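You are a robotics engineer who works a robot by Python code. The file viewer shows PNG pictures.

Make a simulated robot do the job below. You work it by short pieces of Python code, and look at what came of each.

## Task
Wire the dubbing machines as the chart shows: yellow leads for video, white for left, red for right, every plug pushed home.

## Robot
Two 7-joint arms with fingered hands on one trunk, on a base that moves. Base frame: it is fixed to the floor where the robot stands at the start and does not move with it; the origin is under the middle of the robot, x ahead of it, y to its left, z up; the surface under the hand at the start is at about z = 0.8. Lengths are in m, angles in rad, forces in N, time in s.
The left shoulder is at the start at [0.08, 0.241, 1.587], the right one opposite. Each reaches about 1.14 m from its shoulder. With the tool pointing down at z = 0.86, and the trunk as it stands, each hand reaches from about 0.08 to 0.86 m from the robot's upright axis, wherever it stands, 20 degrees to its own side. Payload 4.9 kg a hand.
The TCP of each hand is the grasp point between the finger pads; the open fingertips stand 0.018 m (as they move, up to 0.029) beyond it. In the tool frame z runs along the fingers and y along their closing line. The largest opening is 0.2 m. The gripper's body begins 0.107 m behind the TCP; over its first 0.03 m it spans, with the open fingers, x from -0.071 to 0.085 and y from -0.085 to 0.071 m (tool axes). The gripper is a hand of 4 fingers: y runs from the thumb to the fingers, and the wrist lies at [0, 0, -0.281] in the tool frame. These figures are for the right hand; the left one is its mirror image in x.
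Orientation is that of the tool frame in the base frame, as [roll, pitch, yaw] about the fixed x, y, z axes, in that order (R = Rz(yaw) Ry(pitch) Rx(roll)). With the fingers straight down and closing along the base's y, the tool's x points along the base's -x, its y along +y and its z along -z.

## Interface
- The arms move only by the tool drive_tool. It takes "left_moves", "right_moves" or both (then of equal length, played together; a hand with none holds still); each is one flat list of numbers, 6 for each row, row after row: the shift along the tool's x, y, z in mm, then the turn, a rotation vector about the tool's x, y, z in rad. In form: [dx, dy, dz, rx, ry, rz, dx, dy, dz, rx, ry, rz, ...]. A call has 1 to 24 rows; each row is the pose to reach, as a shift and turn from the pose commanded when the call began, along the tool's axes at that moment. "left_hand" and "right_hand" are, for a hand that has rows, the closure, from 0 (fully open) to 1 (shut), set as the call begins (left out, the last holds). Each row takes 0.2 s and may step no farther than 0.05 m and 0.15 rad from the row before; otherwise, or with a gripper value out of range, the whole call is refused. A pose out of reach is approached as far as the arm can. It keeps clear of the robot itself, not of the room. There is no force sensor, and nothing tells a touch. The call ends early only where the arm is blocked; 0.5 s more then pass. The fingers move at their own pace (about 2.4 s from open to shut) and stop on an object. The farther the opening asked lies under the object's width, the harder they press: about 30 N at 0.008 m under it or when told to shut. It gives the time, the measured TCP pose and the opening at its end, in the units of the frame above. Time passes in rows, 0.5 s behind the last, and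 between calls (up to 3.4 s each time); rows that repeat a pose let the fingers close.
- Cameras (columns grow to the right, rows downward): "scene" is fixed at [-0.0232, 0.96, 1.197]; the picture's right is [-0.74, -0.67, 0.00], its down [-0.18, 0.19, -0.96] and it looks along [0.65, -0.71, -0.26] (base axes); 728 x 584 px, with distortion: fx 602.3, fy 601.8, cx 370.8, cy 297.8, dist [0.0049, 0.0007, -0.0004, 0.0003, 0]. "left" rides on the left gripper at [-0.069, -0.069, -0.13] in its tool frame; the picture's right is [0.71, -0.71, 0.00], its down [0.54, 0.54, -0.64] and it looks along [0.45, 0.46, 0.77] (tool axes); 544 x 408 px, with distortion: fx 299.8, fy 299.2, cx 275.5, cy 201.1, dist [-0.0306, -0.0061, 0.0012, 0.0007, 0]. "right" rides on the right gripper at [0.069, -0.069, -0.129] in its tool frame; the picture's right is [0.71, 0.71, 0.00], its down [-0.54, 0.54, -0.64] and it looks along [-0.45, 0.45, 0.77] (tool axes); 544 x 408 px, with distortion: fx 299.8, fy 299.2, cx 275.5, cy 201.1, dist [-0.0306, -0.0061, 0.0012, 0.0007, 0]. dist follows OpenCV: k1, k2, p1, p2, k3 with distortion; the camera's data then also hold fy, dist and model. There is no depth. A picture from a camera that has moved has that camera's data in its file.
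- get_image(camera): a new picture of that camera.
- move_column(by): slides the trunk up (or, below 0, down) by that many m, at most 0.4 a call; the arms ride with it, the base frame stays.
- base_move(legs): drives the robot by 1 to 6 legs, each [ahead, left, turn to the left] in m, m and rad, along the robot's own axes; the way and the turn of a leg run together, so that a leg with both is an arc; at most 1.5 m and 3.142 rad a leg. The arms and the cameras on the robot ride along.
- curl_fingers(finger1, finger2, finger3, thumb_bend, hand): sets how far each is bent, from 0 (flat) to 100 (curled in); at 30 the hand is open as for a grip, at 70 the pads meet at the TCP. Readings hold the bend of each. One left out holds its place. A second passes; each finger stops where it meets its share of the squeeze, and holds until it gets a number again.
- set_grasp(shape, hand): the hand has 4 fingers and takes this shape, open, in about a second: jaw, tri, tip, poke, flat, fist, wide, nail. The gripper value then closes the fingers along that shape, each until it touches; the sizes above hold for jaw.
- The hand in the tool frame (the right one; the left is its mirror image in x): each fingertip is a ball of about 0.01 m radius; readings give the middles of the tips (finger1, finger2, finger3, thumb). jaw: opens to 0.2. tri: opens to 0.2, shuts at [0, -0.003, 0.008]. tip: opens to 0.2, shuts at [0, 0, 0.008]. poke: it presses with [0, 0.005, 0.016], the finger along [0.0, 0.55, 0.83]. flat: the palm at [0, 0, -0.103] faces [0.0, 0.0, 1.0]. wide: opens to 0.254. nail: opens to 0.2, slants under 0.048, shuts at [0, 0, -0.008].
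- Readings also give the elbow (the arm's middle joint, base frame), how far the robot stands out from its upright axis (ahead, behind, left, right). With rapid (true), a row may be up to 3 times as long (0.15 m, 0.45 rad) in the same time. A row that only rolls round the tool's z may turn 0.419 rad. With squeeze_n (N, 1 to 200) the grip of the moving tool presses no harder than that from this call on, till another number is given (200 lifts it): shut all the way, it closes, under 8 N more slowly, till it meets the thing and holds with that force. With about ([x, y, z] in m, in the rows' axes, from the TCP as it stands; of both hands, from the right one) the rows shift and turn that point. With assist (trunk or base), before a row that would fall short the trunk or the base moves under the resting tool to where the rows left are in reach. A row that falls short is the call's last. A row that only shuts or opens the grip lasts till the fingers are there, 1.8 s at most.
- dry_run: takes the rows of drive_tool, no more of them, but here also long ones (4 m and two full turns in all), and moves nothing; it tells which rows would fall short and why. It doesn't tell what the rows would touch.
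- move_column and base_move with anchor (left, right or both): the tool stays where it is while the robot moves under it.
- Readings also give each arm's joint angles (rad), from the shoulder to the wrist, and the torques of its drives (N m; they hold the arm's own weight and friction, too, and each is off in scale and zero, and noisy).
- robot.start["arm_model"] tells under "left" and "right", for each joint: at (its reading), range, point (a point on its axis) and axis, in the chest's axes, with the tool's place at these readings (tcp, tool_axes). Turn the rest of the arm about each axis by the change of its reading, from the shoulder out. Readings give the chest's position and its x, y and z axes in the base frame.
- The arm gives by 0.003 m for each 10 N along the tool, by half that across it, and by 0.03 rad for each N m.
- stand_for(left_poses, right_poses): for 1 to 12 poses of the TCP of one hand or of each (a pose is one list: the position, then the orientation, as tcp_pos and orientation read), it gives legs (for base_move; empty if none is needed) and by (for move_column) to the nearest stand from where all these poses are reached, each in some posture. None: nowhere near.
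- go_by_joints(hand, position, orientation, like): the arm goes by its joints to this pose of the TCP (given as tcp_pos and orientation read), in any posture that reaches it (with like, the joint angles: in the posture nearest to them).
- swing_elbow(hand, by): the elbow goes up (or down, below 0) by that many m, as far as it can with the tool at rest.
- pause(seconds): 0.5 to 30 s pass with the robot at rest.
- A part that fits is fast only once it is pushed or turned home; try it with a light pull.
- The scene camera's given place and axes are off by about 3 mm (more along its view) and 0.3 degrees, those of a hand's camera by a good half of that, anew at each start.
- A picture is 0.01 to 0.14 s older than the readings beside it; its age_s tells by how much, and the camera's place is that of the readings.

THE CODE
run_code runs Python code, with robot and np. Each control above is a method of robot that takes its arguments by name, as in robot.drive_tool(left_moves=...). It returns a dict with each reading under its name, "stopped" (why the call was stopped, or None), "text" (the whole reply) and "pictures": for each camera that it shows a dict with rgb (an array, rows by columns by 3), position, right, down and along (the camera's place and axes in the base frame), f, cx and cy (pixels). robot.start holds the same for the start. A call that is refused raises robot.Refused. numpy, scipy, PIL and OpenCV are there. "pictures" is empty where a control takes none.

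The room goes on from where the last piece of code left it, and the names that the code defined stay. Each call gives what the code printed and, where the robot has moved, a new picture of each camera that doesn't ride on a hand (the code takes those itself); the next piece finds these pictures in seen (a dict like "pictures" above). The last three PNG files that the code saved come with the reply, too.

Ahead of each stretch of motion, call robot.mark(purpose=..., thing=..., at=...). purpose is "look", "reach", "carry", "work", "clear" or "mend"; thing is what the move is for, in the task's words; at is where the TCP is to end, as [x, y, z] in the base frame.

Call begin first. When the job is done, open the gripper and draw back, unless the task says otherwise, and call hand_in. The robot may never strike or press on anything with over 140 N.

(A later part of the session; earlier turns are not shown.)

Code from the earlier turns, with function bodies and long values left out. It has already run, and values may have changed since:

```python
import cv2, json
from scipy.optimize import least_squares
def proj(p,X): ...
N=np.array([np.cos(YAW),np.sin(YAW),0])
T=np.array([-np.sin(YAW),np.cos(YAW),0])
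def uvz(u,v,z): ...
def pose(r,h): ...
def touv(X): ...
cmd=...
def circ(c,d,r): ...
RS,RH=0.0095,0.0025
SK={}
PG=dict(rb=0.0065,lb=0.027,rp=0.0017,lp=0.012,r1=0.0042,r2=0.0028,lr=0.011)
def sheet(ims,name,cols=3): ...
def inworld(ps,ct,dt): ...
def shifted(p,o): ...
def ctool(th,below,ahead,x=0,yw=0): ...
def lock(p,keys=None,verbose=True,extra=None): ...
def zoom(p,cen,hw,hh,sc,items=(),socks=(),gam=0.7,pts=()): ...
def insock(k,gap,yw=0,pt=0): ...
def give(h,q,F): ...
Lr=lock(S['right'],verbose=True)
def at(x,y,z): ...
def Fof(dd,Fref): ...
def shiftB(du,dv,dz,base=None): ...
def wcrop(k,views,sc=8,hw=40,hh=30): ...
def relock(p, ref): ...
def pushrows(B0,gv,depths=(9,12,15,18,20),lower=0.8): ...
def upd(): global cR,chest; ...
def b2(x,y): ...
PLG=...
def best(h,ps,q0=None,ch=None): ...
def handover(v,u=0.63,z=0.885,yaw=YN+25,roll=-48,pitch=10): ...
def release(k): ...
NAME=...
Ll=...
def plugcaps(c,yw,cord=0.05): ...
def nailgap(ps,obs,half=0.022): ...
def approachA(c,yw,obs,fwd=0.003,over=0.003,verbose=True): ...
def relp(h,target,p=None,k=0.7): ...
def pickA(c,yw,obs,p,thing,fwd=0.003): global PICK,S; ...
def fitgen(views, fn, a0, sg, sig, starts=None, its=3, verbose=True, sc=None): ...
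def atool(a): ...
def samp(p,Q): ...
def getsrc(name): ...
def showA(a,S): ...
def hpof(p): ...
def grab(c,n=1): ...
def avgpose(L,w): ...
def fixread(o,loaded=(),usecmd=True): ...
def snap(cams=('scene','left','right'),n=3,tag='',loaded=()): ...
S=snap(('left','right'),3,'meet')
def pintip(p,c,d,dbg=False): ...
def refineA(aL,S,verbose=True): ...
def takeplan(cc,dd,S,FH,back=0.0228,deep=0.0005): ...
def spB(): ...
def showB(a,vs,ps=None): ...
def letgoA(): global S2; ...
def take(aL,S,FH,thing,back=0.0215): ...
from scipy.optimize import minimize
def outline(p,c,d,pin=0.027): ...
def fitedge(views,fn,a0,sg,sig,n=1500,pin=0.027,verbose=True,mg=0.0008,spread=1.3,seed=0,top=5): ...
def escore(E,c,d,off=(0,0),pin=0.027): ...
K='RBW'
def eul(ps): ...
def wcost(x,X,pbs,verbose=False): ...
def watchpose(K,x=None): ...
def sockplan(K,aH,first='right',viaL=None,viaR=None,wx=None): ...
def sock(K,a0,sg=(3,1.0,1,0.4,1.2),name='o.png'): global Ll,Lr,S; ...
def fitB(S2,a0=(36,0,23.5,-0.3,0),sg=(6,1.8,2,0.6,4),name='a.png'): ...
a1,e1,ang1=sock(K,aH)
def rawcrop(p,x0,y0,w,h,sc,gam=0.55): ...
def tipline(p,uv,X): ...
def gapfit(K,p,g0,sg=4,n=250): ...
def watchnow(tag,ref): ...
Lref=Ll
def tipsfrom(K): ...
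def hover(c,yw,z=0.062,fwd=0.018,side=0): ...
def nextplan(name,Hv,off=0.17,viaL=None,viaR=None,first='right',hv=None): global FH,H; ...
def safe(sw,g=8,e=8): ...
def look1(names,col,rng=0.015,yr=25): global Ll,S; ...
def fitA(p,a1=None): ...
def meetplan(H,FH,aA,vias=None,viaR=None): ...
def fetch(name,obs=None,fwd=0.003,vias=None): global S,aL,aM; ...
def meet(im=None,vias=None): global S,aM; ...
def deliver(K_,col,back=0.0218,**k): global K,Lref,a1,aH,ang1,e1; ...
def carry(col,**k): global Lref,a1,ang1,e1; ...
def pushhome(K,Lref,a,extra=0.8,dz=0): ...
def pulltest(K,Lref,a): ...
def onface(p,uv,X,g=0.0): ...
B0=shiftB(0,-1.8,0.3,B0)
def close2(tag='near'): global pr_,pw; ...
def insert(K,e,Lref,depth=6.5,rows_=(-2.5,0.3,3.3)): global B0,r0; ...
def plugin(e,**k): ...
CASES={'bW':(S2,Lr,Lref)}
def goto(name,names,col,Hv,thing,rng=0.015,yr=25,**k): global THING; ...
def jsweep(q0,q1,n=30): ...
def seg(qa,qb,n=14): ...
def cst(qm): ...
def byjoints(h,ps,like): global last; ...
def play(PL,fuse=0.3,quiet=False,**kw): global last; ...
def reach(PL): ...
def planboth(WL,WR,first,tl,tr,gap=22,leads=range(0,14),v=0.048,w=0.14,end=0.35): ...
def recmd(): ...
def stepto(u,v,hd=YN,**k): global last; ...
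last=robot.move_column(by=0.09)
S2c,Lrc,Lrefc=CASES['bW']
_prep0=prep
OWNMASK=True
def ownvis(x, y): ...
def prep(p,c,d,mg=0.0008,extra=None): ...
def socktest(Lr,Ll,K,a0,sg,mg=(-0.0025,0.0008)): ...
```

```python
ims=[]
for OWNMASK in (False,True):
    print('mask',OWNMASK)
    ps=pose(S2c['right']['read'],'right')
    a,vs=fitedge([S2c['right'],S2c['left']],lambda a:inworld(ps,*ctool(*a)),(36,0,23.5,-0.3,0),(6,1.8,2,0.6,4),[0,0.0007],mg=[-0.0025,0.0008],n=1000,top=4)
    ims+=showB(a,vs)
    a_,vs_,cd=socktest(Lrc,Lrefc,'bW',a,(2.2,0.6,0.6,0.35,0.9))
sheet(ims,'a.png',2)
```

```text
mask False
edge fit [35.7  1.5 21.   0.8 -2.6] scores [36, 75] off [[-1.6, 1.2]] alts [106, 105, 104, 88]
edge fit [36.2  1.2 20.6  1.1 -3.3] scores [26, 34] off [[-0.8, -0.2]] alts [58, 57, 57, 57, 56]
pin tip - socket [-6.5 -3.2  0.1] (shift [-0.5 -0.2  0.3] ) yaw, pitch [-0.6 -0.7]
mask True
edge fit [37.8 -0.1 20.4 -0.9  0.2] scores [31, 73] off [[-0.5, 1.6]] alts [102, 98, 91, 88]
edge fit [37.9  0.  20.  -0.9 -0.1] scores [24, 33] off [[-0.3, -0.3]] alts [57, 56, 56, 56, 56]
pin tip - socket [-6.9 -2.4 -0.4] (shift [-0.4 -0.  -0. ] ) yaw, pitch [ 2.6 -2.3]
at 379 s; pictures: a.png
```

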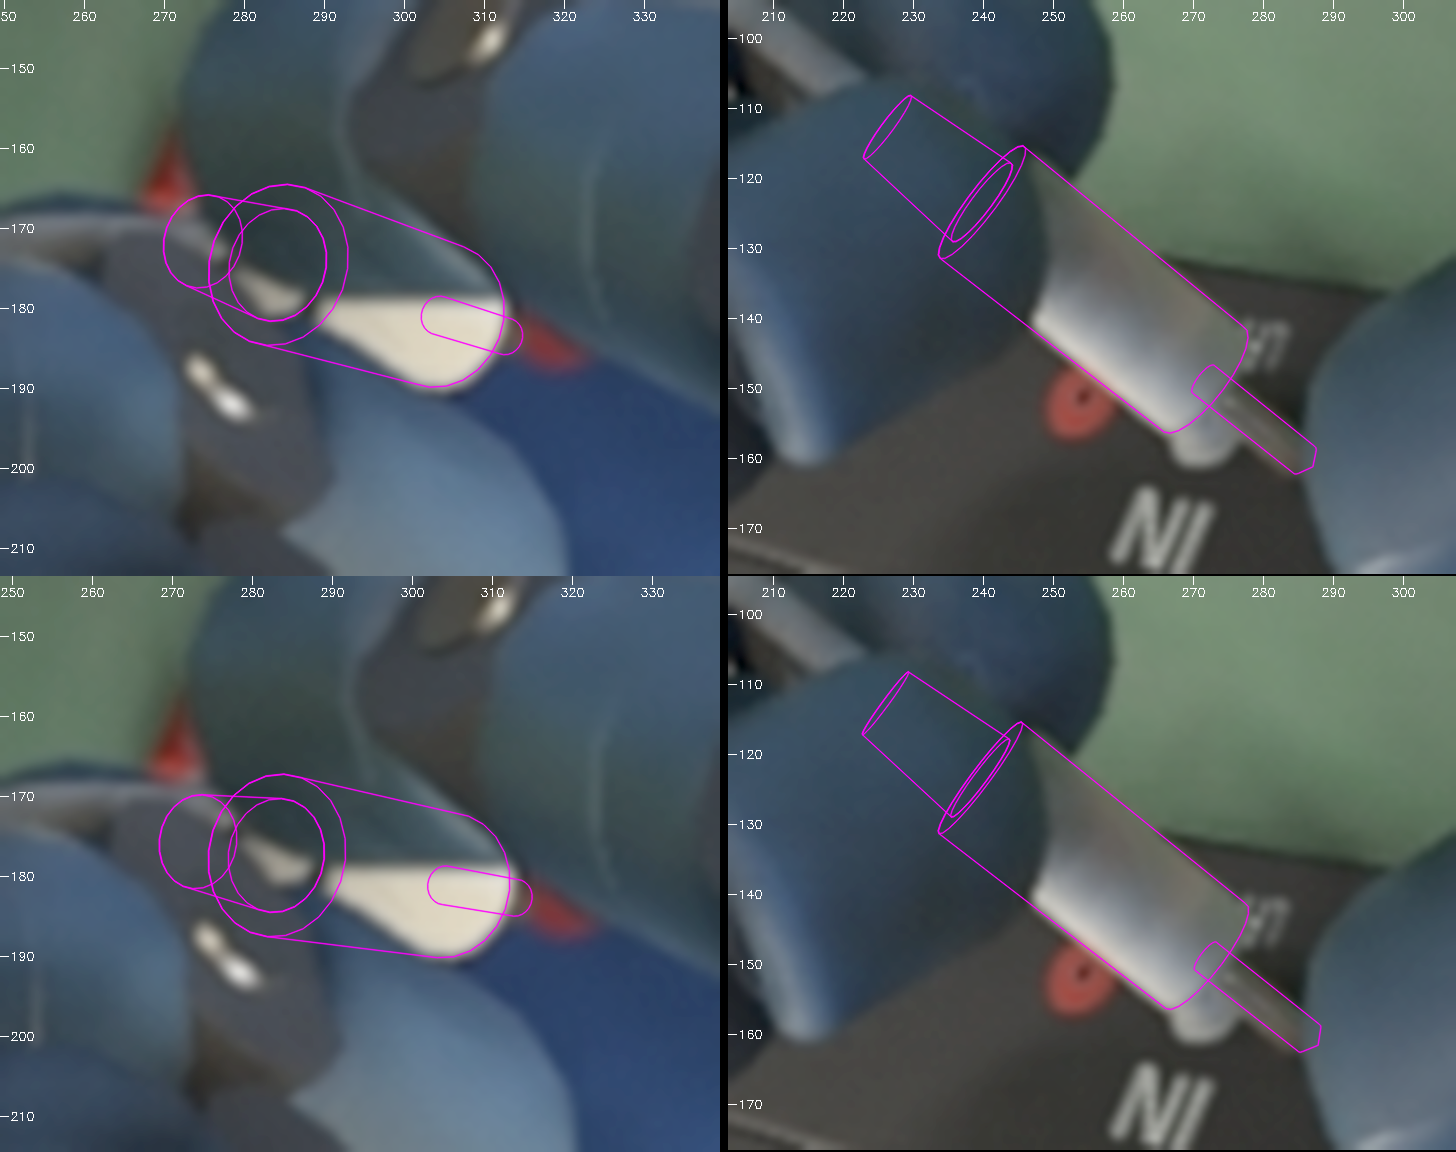

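```python
X=np.array(SK['bW'])
for p in (Lrc,Lrefc):
    d=X-p['position'];print(p['cam'],'los uvz',np.round(touv(d/np.linalg.norm(d)),2),'dist',round(np.linalg.norm(d),3),'sock px',np.round(proj(p,X),1))
    for e_ in [(-6.9,-2.4,-0.4),(-7.6,-0.1,-0.3),(-8.5,-1,0.3)]:
        print('   ',e_,np.round(proj(p,X+uvz(*np.array(e_)*1e-3)),1))
print(RS,RH,PG)
a=np.round(proj(Lrc,X)).astype(int);b=np.round(proj(Lrefc,X)).astype(int)
sheet([rawcrop(Lrc,a[0]-30,a[1]-18,44,36,20),rawcrop(Lrefc,b[0]-34,b[1]-22,44,36,20)],'o.png',2)
```

```text
right los uvz [ 0.9  -0.27 -0.34] dist 0.218 sock px [319.8 182.8]
    (-6.9, -2.4, -0.4) [312.7 182.9]
    (-7.6, -0.1, -0.3) [314.9 181. ]
    (-8.5, -1, 0.3) [313.7 182.2]
left los uvz [ 0.51 -0.74 -0.44] dist 0.365 sock px [378.3 282.4]
    (-6.9, -2.4, -0.4) [373. 278.]
    (-7.6, -0.1, -0.3) [374.  277.6]
    (-8.5, -1, 0.3) [372.7 277.5]
0.0095 0.0025 {'rb': 0.006, 'lb': 0.026, 'rp': 0.0016, 'lp': 0.014, 'r1': 0.0042, 'r2': 0.0033, 'lr': 0.0102}
at 379 s; pictures: o.png
```

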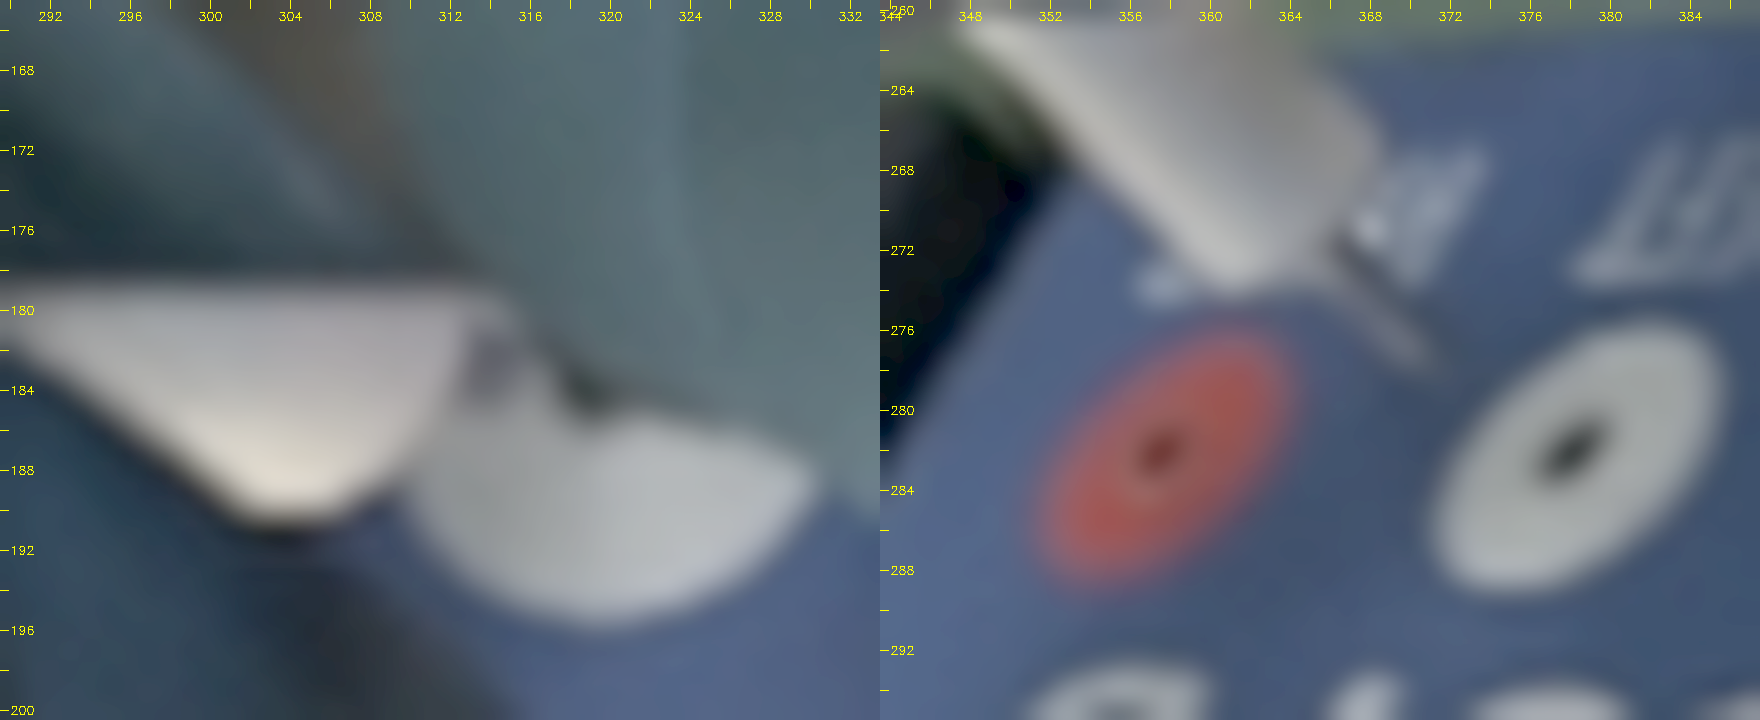

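```python
OWNMASK=True
def crops(name='b.png'):
    X=np.array(SK[K]);a=np.round(proj(Lr,X)).astype(int);b=np.round(proj(Lref,X)).astype(int)
    sheet([rawcrop(Lr,a[0]-30,a[1]-18,44,36,20),rawcrop(Lref,b[0]-30,b[1]-22,44,36,20)],name,2)
    t=X+uvz(*np.array(e1)*1e-3);print('socket px',np.round(proj(Lr,X),1),np.round(proj(Lref,X),1),'tip px',np.round(proj(Lr,t),1),np.round(proj(Lref,t),1))
def tri(ur,ul,pr=None,pl=None):
    pr=pr or Lr;pl=pl or Lref;X=np.array(SK[K])
    s=least_squares(lambda e:np.r_[proj(pr,X+uvz(*e*1e-3))-ur,proj(pl,X+uvz(*e*1e-3))-ul],np.array([-6.,0,0]))
    print('tip - socket',np.round(s.x,1),'res',np.round(s.fun,1));return s.x
K0=K;K='bW';tri((314,182.8),(372.3,278.9),Lrc,Lrefc);K=K0
ok=deliver('RBY','yellow');print(ok)
if ok: crops()
```

```text
tip - socket [-7.7 -1.4  0.8] res [ 0.1  0.5  0.4 -0.6]
3 [(8.8, 'f2.13', 'th.14'), (10.0, 'th.14', 'f1.14'), (10.9, 'f2.14', 'f1.14')]
right t 381.0 [70.0, 100.0, 70.0, 84.0] [[11.6, 0.2, 7.8], [0.2, -23.9, -60.5], [-9.9, 0.0, 7.8], [-0.4, 16.5, -18.1]]
B spacing 21.5
B spacing 19.9
edge fit [31.5 -0.5 23.4 -0.4 -2.9] scores [17, 110] off [[-0.9, 0.2]] alts [125, 125, 124, 123]
rows 10 lead 0 ((24.5, 'f2.12', 'cam', 9), {('left', 'split'): (16.9, 'f3.14', 9), ('left', 'mon'): (17.5, 'f3.14', 9), ('right', 'table'): (22.4, 'f1.14', 9)})
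B spacing 20.4
left lock mm [-0.8 -0.8  0.2] mrad [-0.7 -0.1 -1.6] [('RBY', [-0.2, 0.0]), ('RAY', [-0.0, -0.1]), ('RAW', [0.0, 0.0]), ('RAR', [0.0, 0.1])]
right lock mm [-0.1 -0.5 -0.2] mrad [-0.2  0.1 -0.2] [('bR', [-0.1, 0.0])]
edge fit [30.2 -0.5 23.2 -0.2 -2.8] scores [13, 40] off [[0.1, -0.5]] alts [52, 52, 52]
pin tip - socket [-6.3  1.1  0.1] (shift [-0.1  0.1 -0.2] ) yaw, pitch [0.4 1.5]
True
socket px [320.3 194.9] [378.1 282.6] tip px [317.7 192.7] [375.2 278.9]
at 386 s; pictures: scene, a.png, o.png, b.png
```

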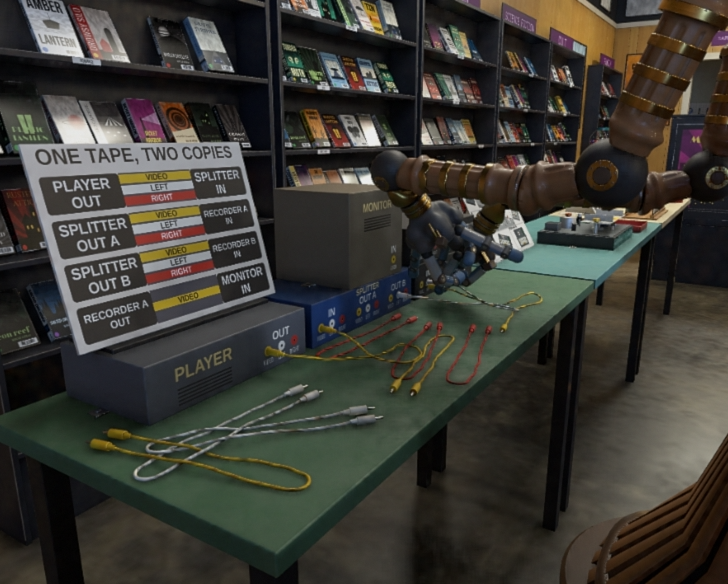

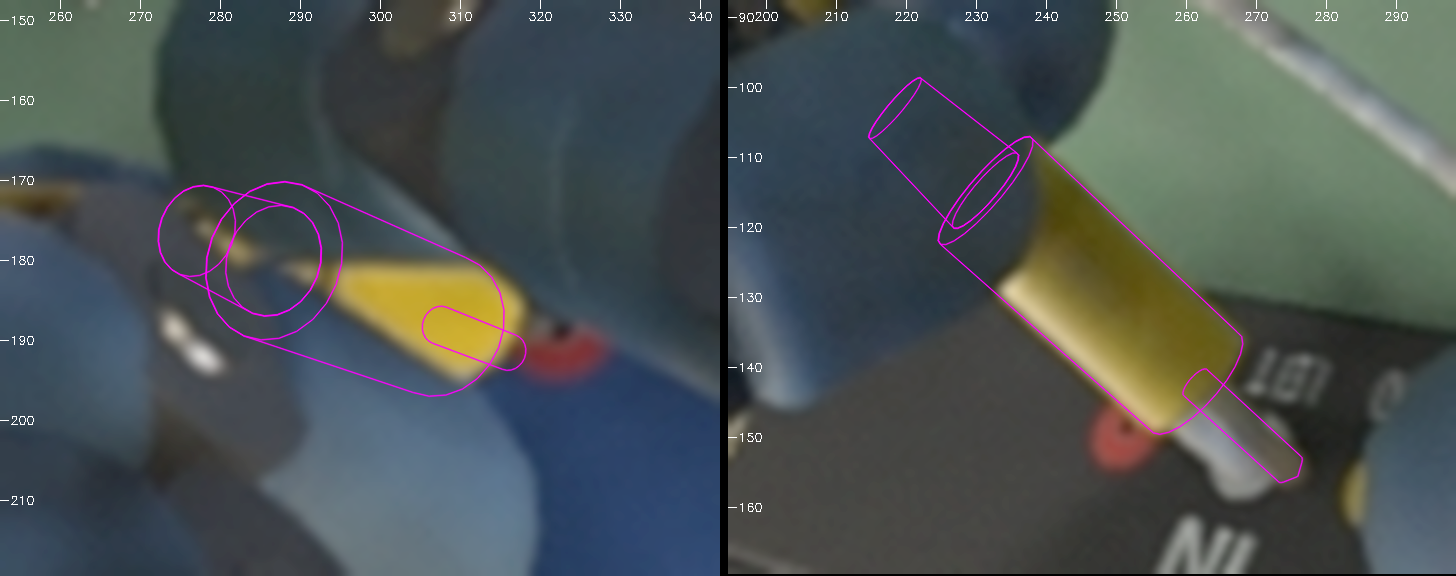

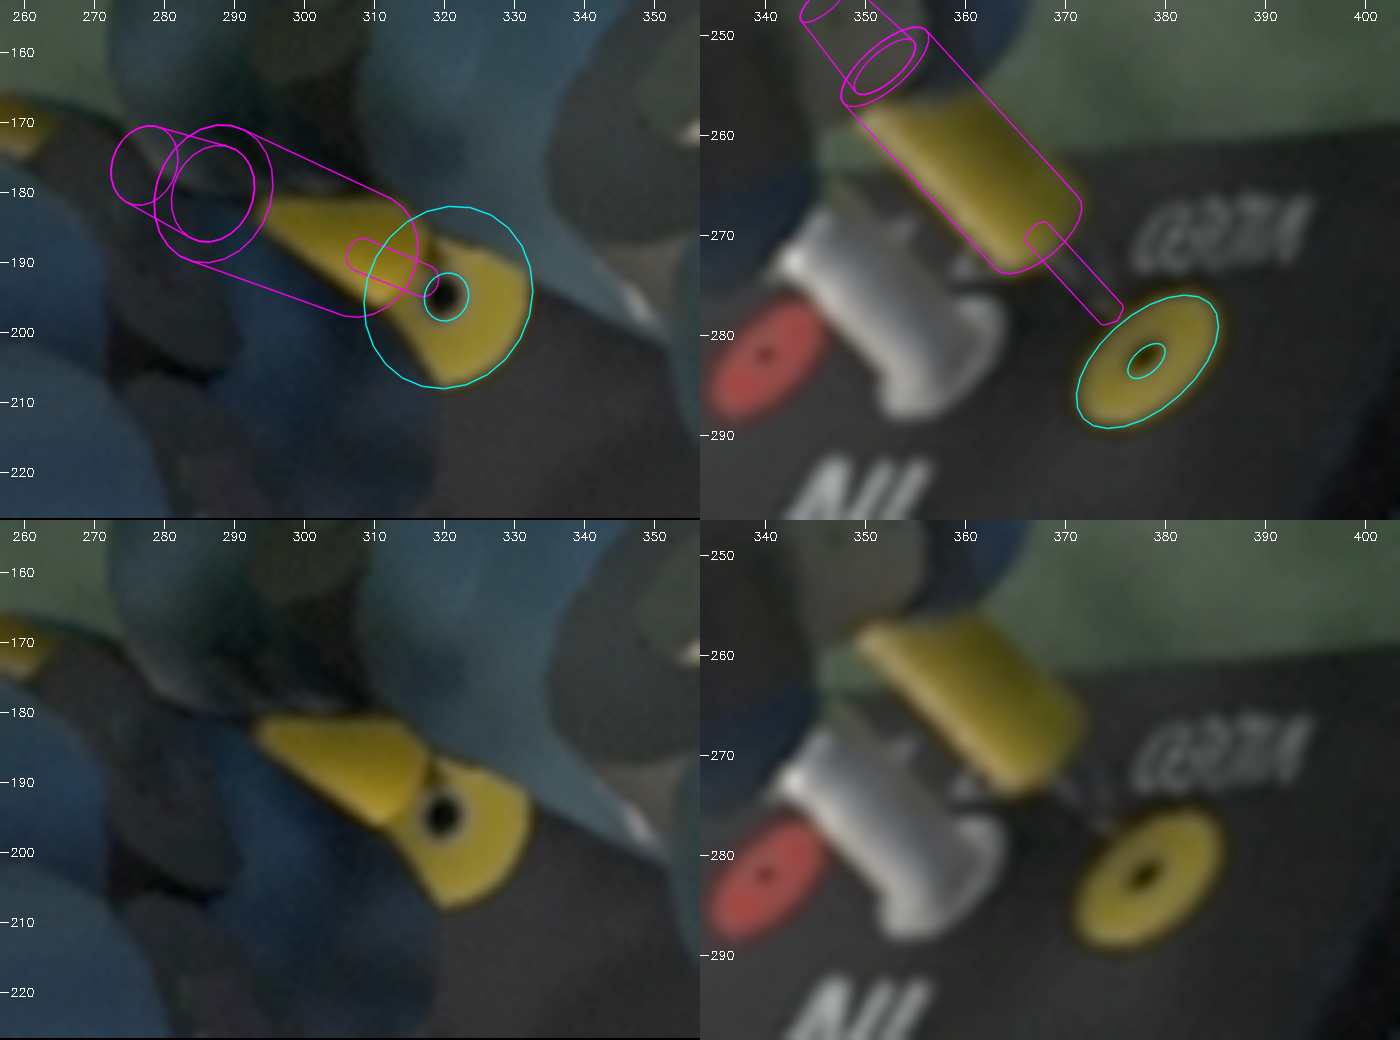

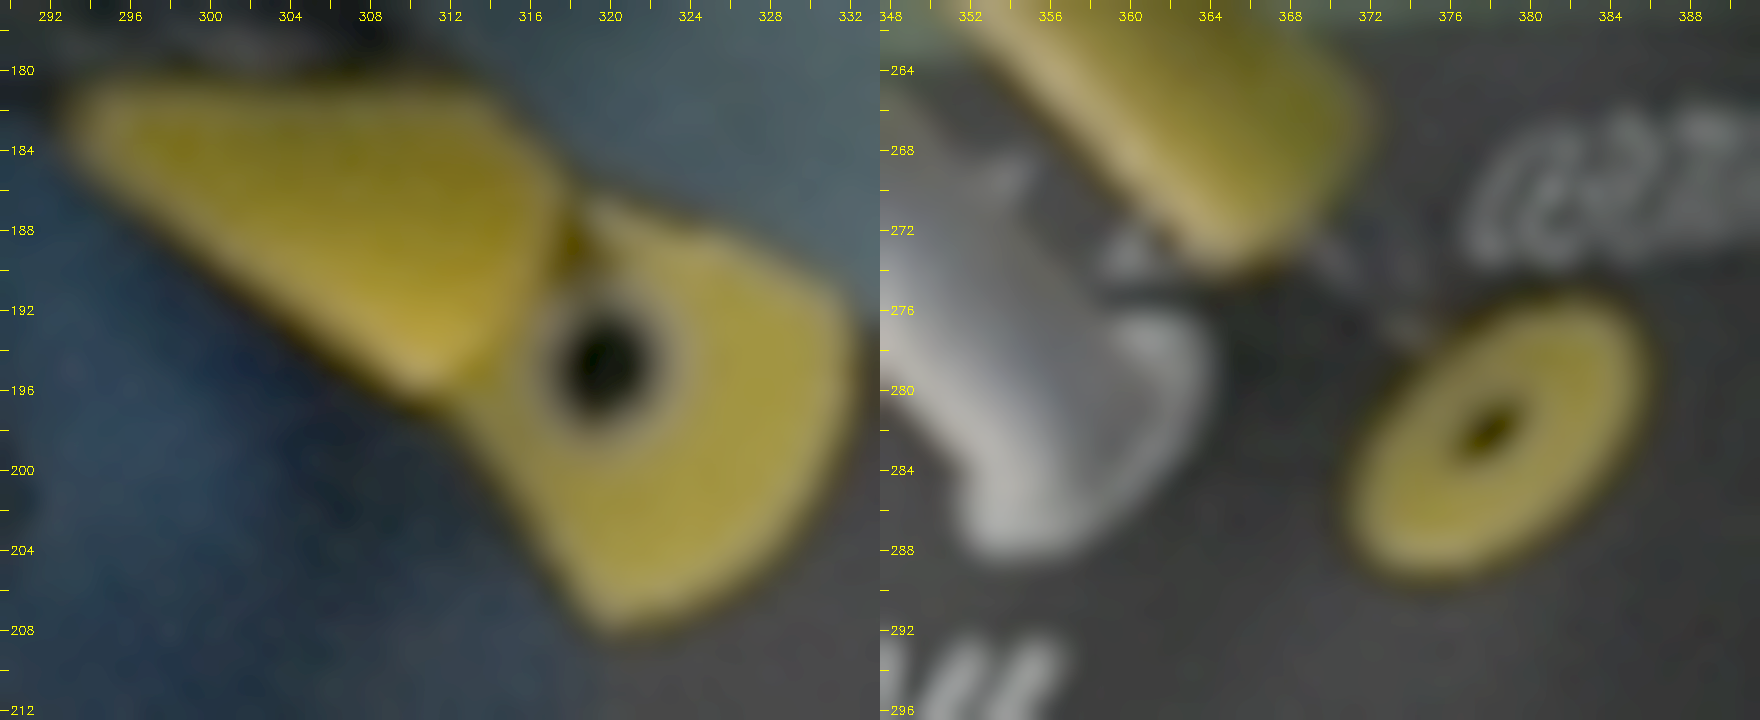

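```python
CASES['RBY']=(S2,Lr,Lref)
tri((318.3,189.4),(375.0,278.6))
def fitedge2(views,fn,a0,sg,sig,wt,mg,n=1200,top=5,pin=0.027,verbose=True,seed=0,extra=None):
    a0=np.array(a0,float);sg=np.array(sg,float);E=[prep(p,*fn(a0),m_) for p,m_ in zip(views,mg)];m=len(a0);sp=[s_*1e3*e['mm'] for s_,e in zip(sig,E)];ix=[i for i,s_ in enumerate(sig) if s_>2e-4]
    def offs(z): o=np.zeros((len(views),2));o[ix]=z[m:].reshape(-1,2)*np.array([sp[i] for i in ix]).reshape(-1,1);return o
    def f(z):
        c,d=fn(a0+z[:m]*sg);o=offs(z);return 0.5*z@z-sum(wt[i]*escore(e,c,d,o[i],pin) for i,e in enumerate(E))+(extra(c,d) if extra else 0)
    rs=np.random.RandomState(seed);k=m+2*len(ix);Zs=rs.randn(n,k)*1.3;Zs[:,m:]*=0.5;Zs[0]=0;F_=np.array([f(z) for z in Zs]);res=[]
    for z in Zs[np.argsort(F_)[:top]]:
        r=minimize(f,z,method='BFGS',options=dict(eps=0.02,maxiter=30));res.append((r.fun,r.x))
    res.sort(key=lambda r_:r_[0]);z=minimize(f,res[0][1],method='Powell',options=dict(xtol=0.02,ftol=1e-3,maxiter=3)).x
    if f(z)>res[0][0]: z=res[0][1]
    a=a0+z[:m]*sg;o=offs(z);c,d=fn(a)
    if verbose: print('edge fit',np.round(a,1),'scores',[round(escore(e,c,d,o[i],pin)) for i,e in enumerate(E)],'off',np.round(o[ix],1).tolist(),'alts',[round(-r_[0]) for r_ in res])
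    return a,[shifted(p,oo) for p,oo in zip(views,o)]
ims=[]
for cs in ('RBY','bW'):
    s2=CASES[cs][0];ps=pose(s2['right']['read'],'right')
    a,vs=fitedge2([s2['right'],s2['left']],lambda a:inworld(ps,*ctool(*a)),(36,0,22.5,-0.2,0),(6,1.8,2,0.6,3),[0,0.001],[2.0,0.6],[-0.0025,0.0008],n=2500,top=6)
    ims+=showB(a,vs)
sheet(ims,'a.png',2)
```

```text
tip - socket [-7.9  3.  -0.4] res [ 0.2  0.8  0.6 -1.1]
edge fit [34.7 -1.7 22.9 -0.2 -0. ] scores [20, 106] off [[-0.6, -0.8]] alts [102, 102, 98, 97, 97, 94]
edge fit [38.1  0.3 21.5 -0.3 -1. ] scores [33, 70] off [[-1.0, 2.0]] alts [106, 106, 106, 106, 105, 105]
at 386 s; pictures: a.png
```

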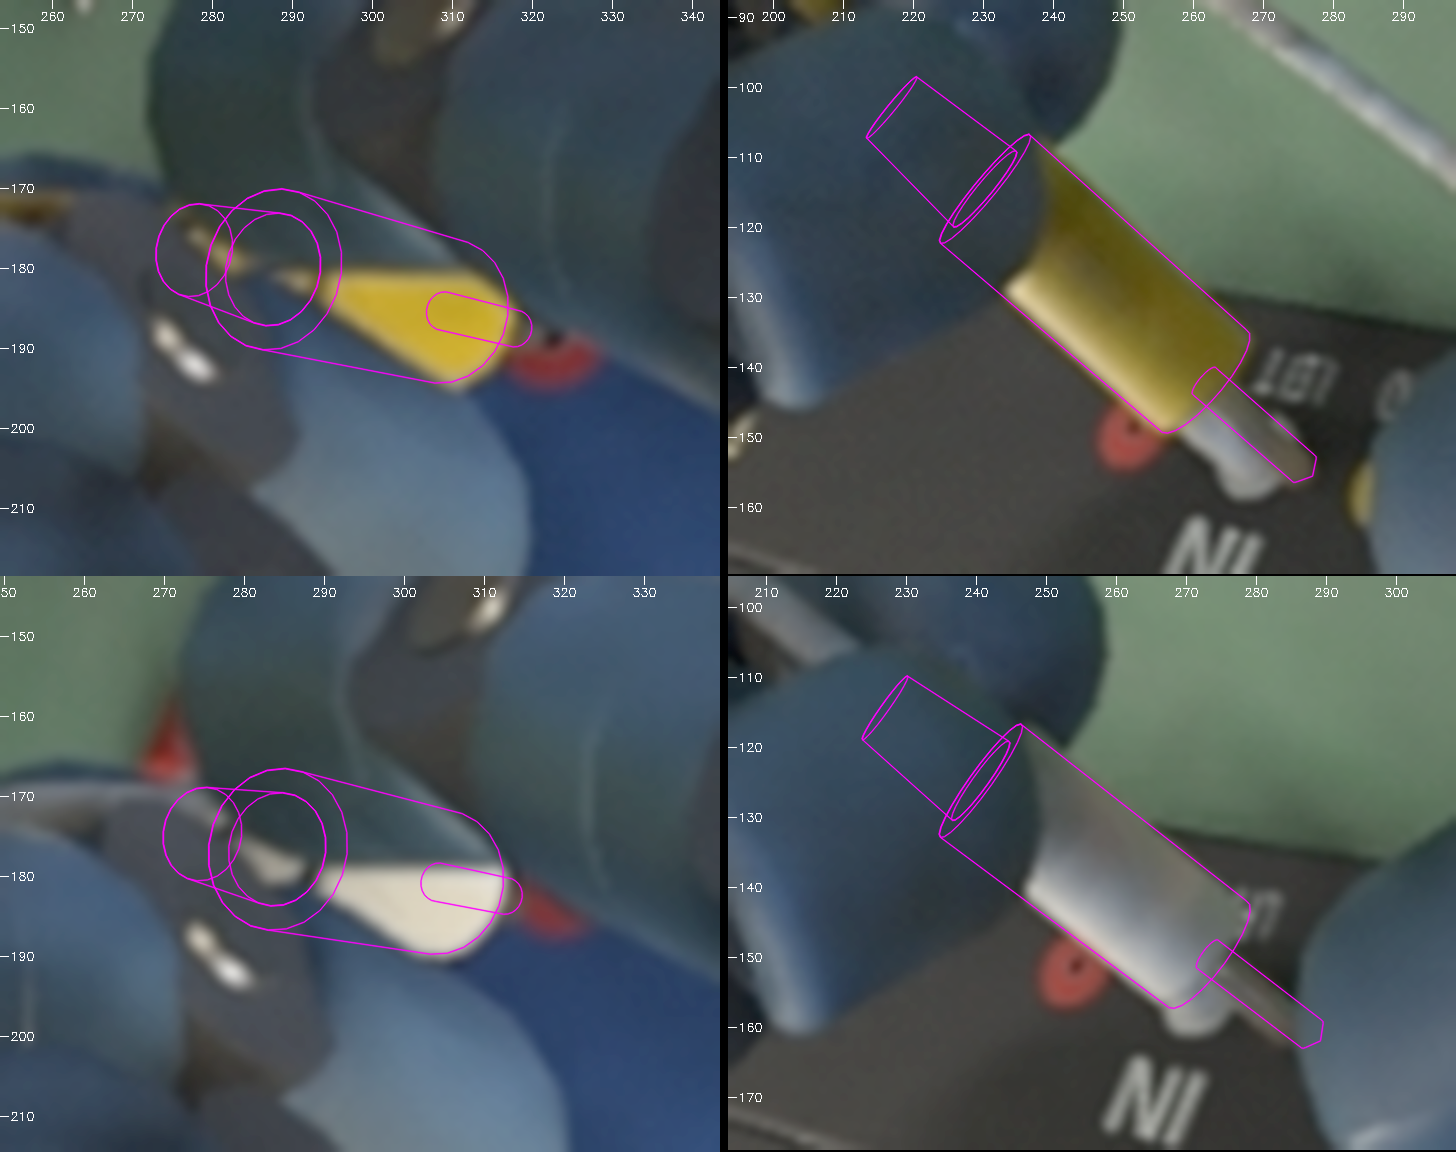

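```python
def fitB(S2,a0=(36,-0.3,22.8,-0.2,0),sg=(6,1.8,2,0.5,2),name='a.png'):
    ps=pose(S2['right']['read'],'right')
    a,vs=fitedge2([S2['right'],S2['left']],lambda a:inworld(ps,*ctool(*a)),a0,sg,[0,0.001],[2.0,0.6],[-0.0025,0.0008],n=2000,top=5)
    sheet(showB(a,vs),name,2);return a
def sockfit(K,a0,Lr,Ll,sg=(1.6,0.5,0.5,0.3,0.7),name='o.png'):
    X=np.array(SK[K]);pr=Lr['hp']['right']
    a,vs=fitedge2([Lr,Ll],lambda a:inworld(pr,*ctool(*a)),a0,sg,[0,0.0006],[1.3,0.8],[-0.0025,0.0008],n=400,top=3)
    c_,d_=inworld(pr,*ctool(*a));tip=c_+0.027*d_
    o=np.array([vs[1]['cx']-Ll['cx'],vs[1]['cy']-Ll['cy']]);dep=(tip-Ll['position'])@Ll['along'];sh=0.4*(o[0]*Ll['right']+o[1]*Ll['down'])*dep/Ll['f']
    e=touv(tip+sh-X)*1e3;ang=np.array([np.degrees(np.arctan2(d_@T,d_@N)),np.degrees(np.arcsin(d_[2]))])
    print('pin tip - socket',np.round(e,1),'(shift',np.round(touv(sh)*1e3,1),') yaw, pitch',np.round(ang,1))
    sheet([zoom(vs[0],X-0.02*N,50,37,7,[(c_,d_)],[X]),zoom(Ll,X-0.015*N,35,26,10,[(c_+sh/0.4,d_)],[X])],name,2)
    return a,e,ang
def sock(K,a0,**k):
    global S,Lr,Ll
    S=snap(('left','right'),5,'pre')
    Ll=lock(S['left']);Lr=lock(S['right'],[x for x in SK if x!=K])
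    hp={'left':pose(S['left']['read'],'left'),'right':pose(S['right']['read'],'right'),**Ll.get('hp',{}),**Lr.get('hp',{})};Lr=dict(Lr,hp=hp);Ll=dict(Ll,hp=hp)
    return sockfit(K,a0,Lr,Ll,**k)
aH=fitB(S2);a1,e1,ang1=sockfit(K,aH,Lr,Lref);crops()
```

```text
edge fit [34.5 -2.1 21.9  0.1 -0.1] scores [19, 107] off [[1.0, -0.6]] alts [102, 101, 100, 99, 97]
edge fit [32.8 -2.1 21.8  0.1  0.1] scores [8, 38] off [[0.1, 0.2]] alts [40, 40, 40]
pin tip - socket [-7.4  3.8 -0.4] (shift [ 0.1 -0.   0. ] ) yaw, pitch [ 3.3 -1.2]
socket px [320.3 194.9] [378.1 282.6] tip px [319.7 189.8] [376.3 277.8]
at 386 s; pictures: a.png, o.png, b.png
```

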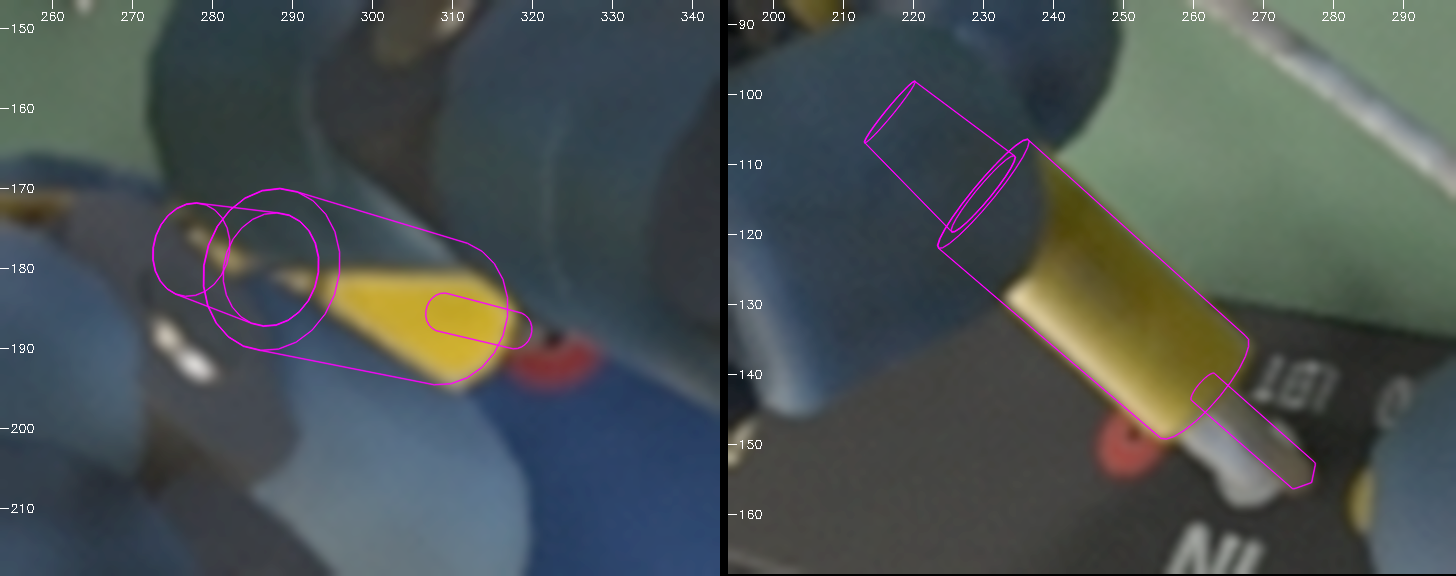

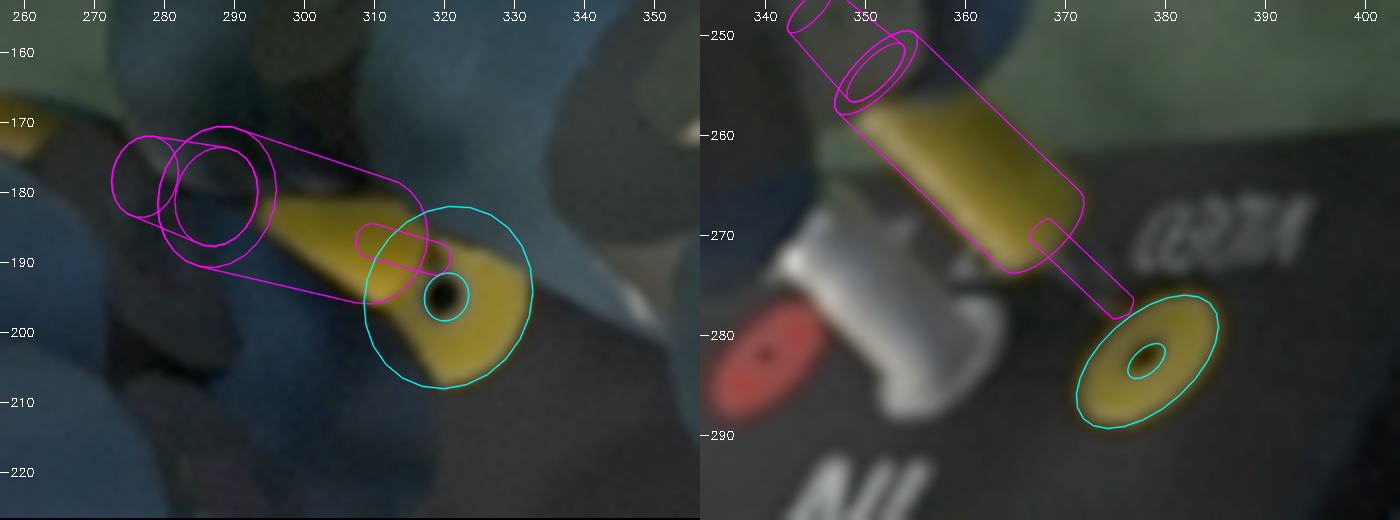

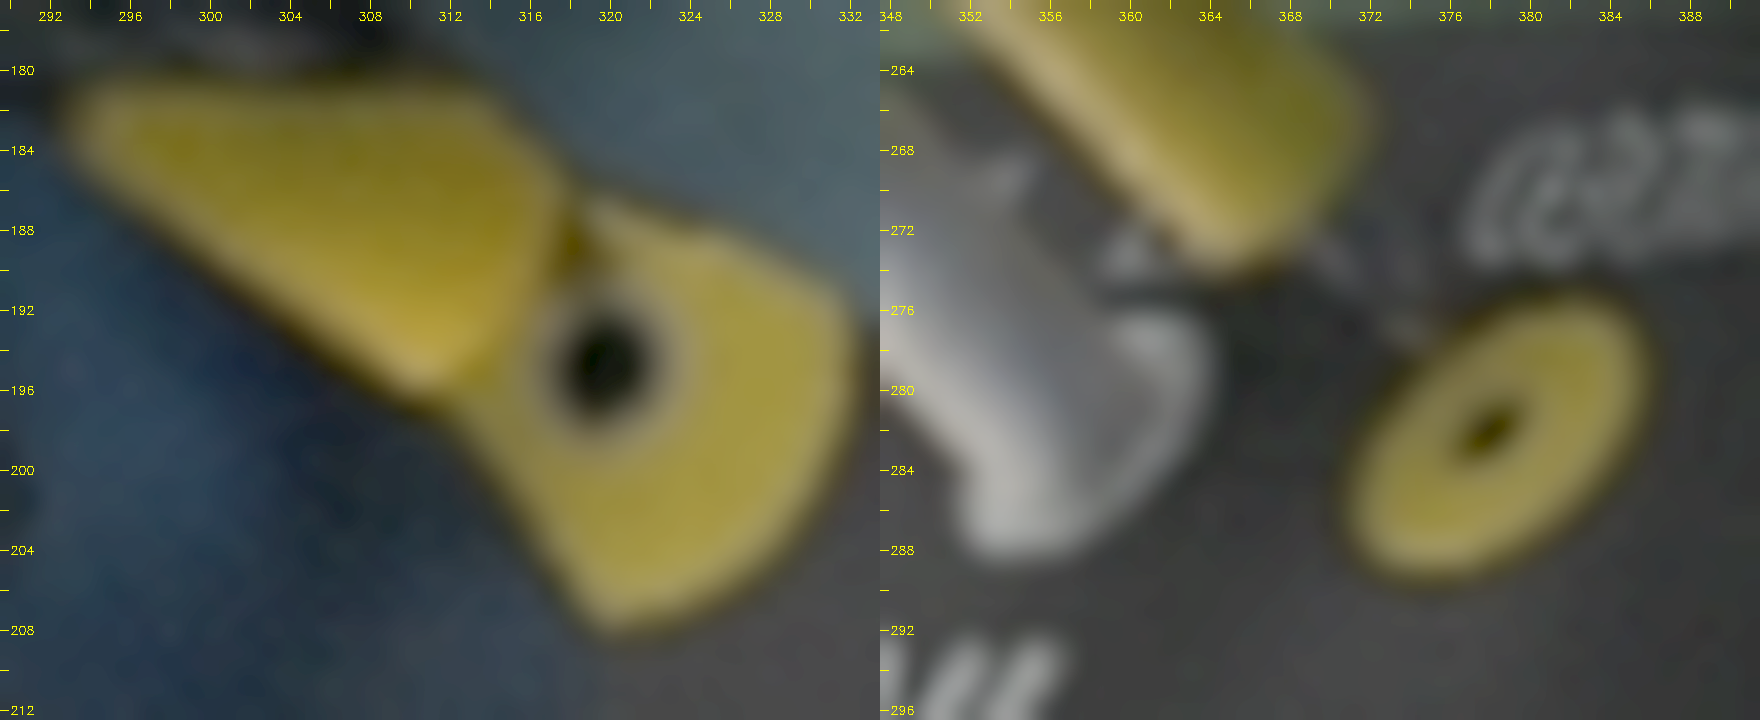

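```python
REC=[('RBY',e1.copy(),(-7.9,3.0,-0.4))]
ok=plugin([-7.6,3.5,-0.4])
```

```text
force [ 5.5  1.  -1.5] tips from socket [-43.2  -2.7  -1.4] bent -0.9 apart 20.1
gap 10.6 yaw 1.9 pitch 0.9
top 25.0 give [-4.3  0.3 -3.5] force [16.7 -0.3  0.5] tips from socket [-35.5  -1.   -2.9] bent -7.2 apart 20.0
gap -1.5 yaw 0.4 pitch 0.9
force [-2.5  0.2  0.5] tips from socket [-36.7  -0.7  -1.7] bent 1.6 apart 20.1
gap -1.2 yaw 1.7 pitch 0.1
HOME
at 390 s; pictures: scene, o.png
```

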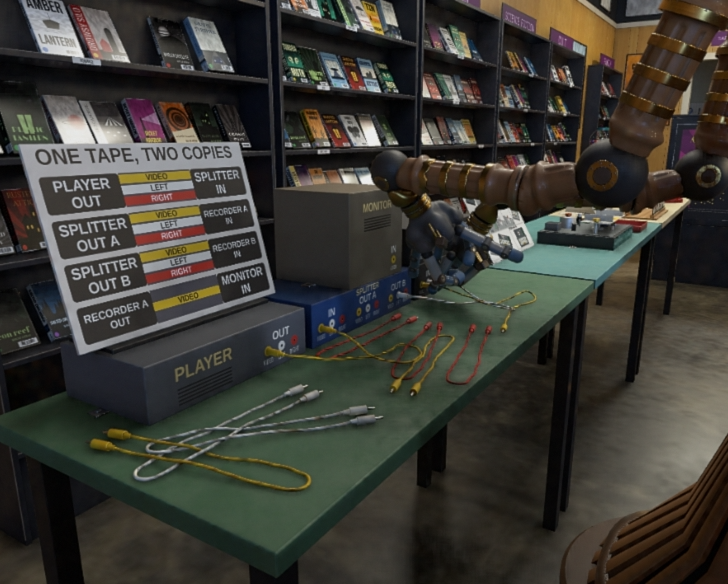

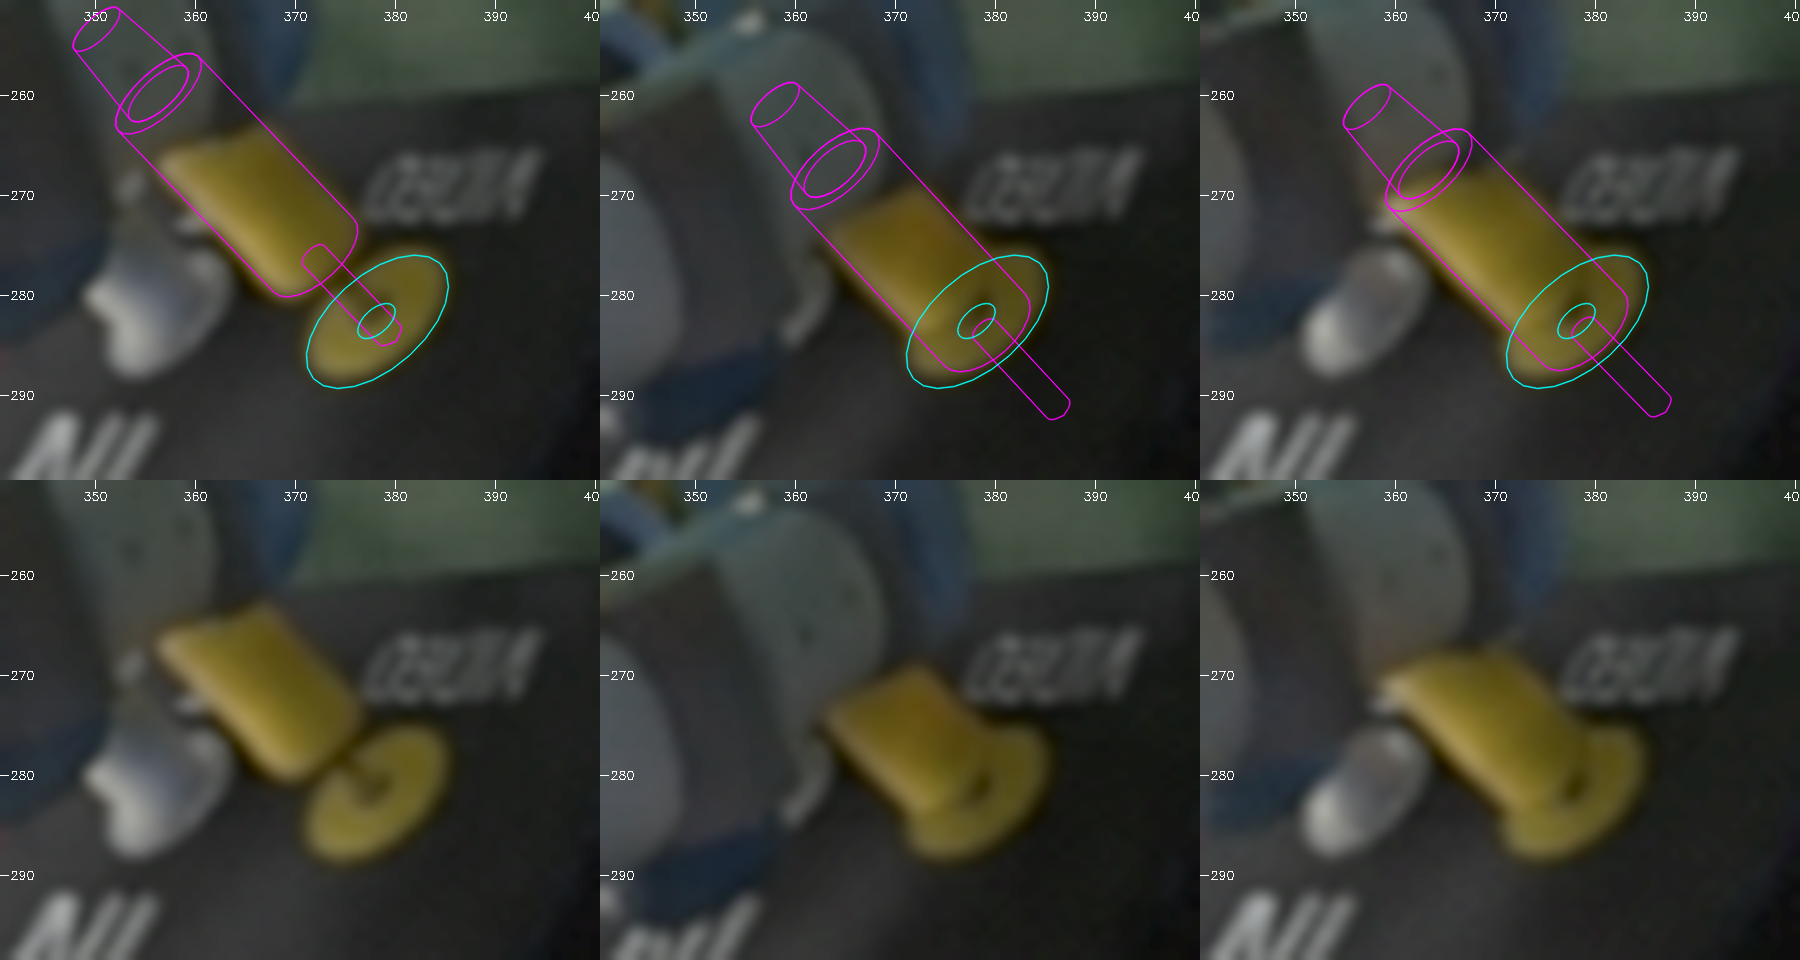

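```python
def gapfit(K,p,g0,sg=4,n=250):
    X=np.array(SK[K]);c,d=insock(K,g0,0,0);E=prep(p,c,d,0.0008)
    h,w=E['G'].shape[:2];U=E['U'];m=np.ones((h,w),np.uint8)*255
    poly=(proj(p,circ(X,N,RS))-E['o']+.5)*U-.5
    cv2.polylines(m,[np.round(poly*16).astype(np.int32)],True,0,int(2.6*U),cv2.LINE_AA,4)
    E['G'][...,6]*=cv2.GaussianBlur(m.astype(np.float32)/255,(0,0),1.5)
    res=[]
    for g in np.arange(-1,16,1.0):
        f=lambda z:0.5*z@z-escore(E,*insock(K,g,z[0]*2.5,z[1]*3),z[2:]*0.4*E['mm'],0.0)
        r=minimize(f,np.zeros(4),method='BFGS',options=dict(eps=0.02,maxiter=12));res.append((r.fun,g,r.x[0]*2.5,r.x[1]*3))
    res=np.array(res);i=np.argmin(res[:,0]);a=res[i,1:].copy()
    if 0<i<len(res)-1: y0,y1,y2=res[i-1:i+2,0];a[0]+=0.5*(y0-y2)/(y0-2*y1+y2)
    q=proj(p,X);g_=p['rgb'].astype(np.float32).mean(2);hole=min(cv2.getRectSubPix(g_,(1,1),(float(q[0]+dx),float(q[1]+dy)))[0,0] for dx in(-.7,0,.7) for dy in(-.7,0,.7))
    print('gap %.1f yaw %.1f pitch %.1f'%tuple(a),'scores',np.round(-res[:,0]).astype(int).tolist(),'hole grey %d'%hole)
    return a,[zoom(p,X-0.012*N,30,24,10,[insock(K,*a)],[X]),zoom(p,X-0.012*N,30,24,10)]
pw=watchnow('again',Lref);g,ims=gapfit(K,pw,3)
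b=np.round(proj(pw,np.array(SK[K]))).astype(int)
sheet([ims[0],rawcrop(pw,b[0]-24,b[1]-18,36,28,17)],'o.png',2);print(last['right_fingertips'])
```

```text
gap -0.3 yaw 0.1 pitch -1.3 scores [27, 27, 25, 21, 22, 21, 21, 22, 22, 21, 20, 18, 16, 15, 14, 12, 10] hole grey 22
[[0.011, 0.0006, 0.008], [0.0007, -0.0236, -0.0598], [-0.009, 0.0025, 0.0072], [0.0, 0.0173, -0.0181]]
at 390 s; pictures: o.png
```

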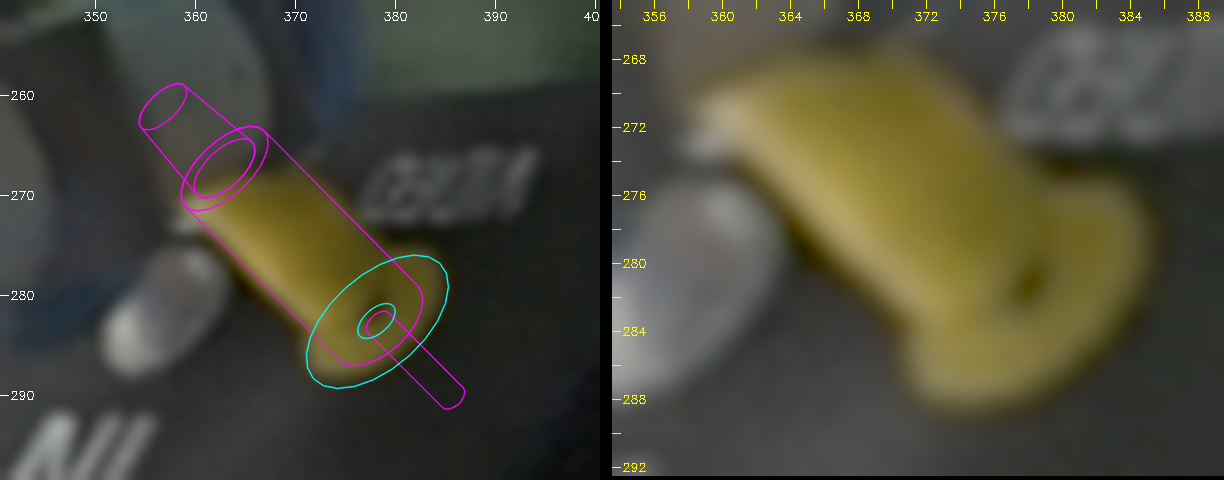

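```python
def crop1(p,K_=None,sc=14):
    b=np.round(proj(p,np.array(SK[K_ or K]))).astype(int);return rawcrop(p,b[0]-26,b[1]-20,42,34,sc)
def pushto(top,F=20,start=None,n=4):
    gv=touv(give('right',last['right_joint angles'],F*N))*1e3;e=touv(cmd['right'][0]-B0[0])*1e3;R_=[]
    for t in list(np.linspace(0,1,n+1)[1:])+[1]:
        R_.append(shiftB(e[0]+(top-e[0])*t,e[1]+(-gv[1]*1.1-e[1])*t,e[2]+(-gv[2]*1.1-e[2])*t,B0))
    play({'right':R_},fuse=0,quiet=True);print('top %.1f give'%top,np.round(gv,1),end=' ');tipsfrom(K)
    return watchnow('push',Lref)
robot.mark(purpose='work',thing='push the yellow plug home in '+NAME[K],at=[float(x) for x in B0[0]+0.029*N])
p2=pushto(29,19,n=5);sheet([crop1(pw),crop1(p2)],'o.png',2)
```

```text
top 29.0 give [-5.5  0.4 -4.5] force [20.2  0.3  2.6] tips from socket [-34.8  -1.1  -0.7] bent -7.5 apart 18.6
at 392 s; pictures: scene, o.png
```

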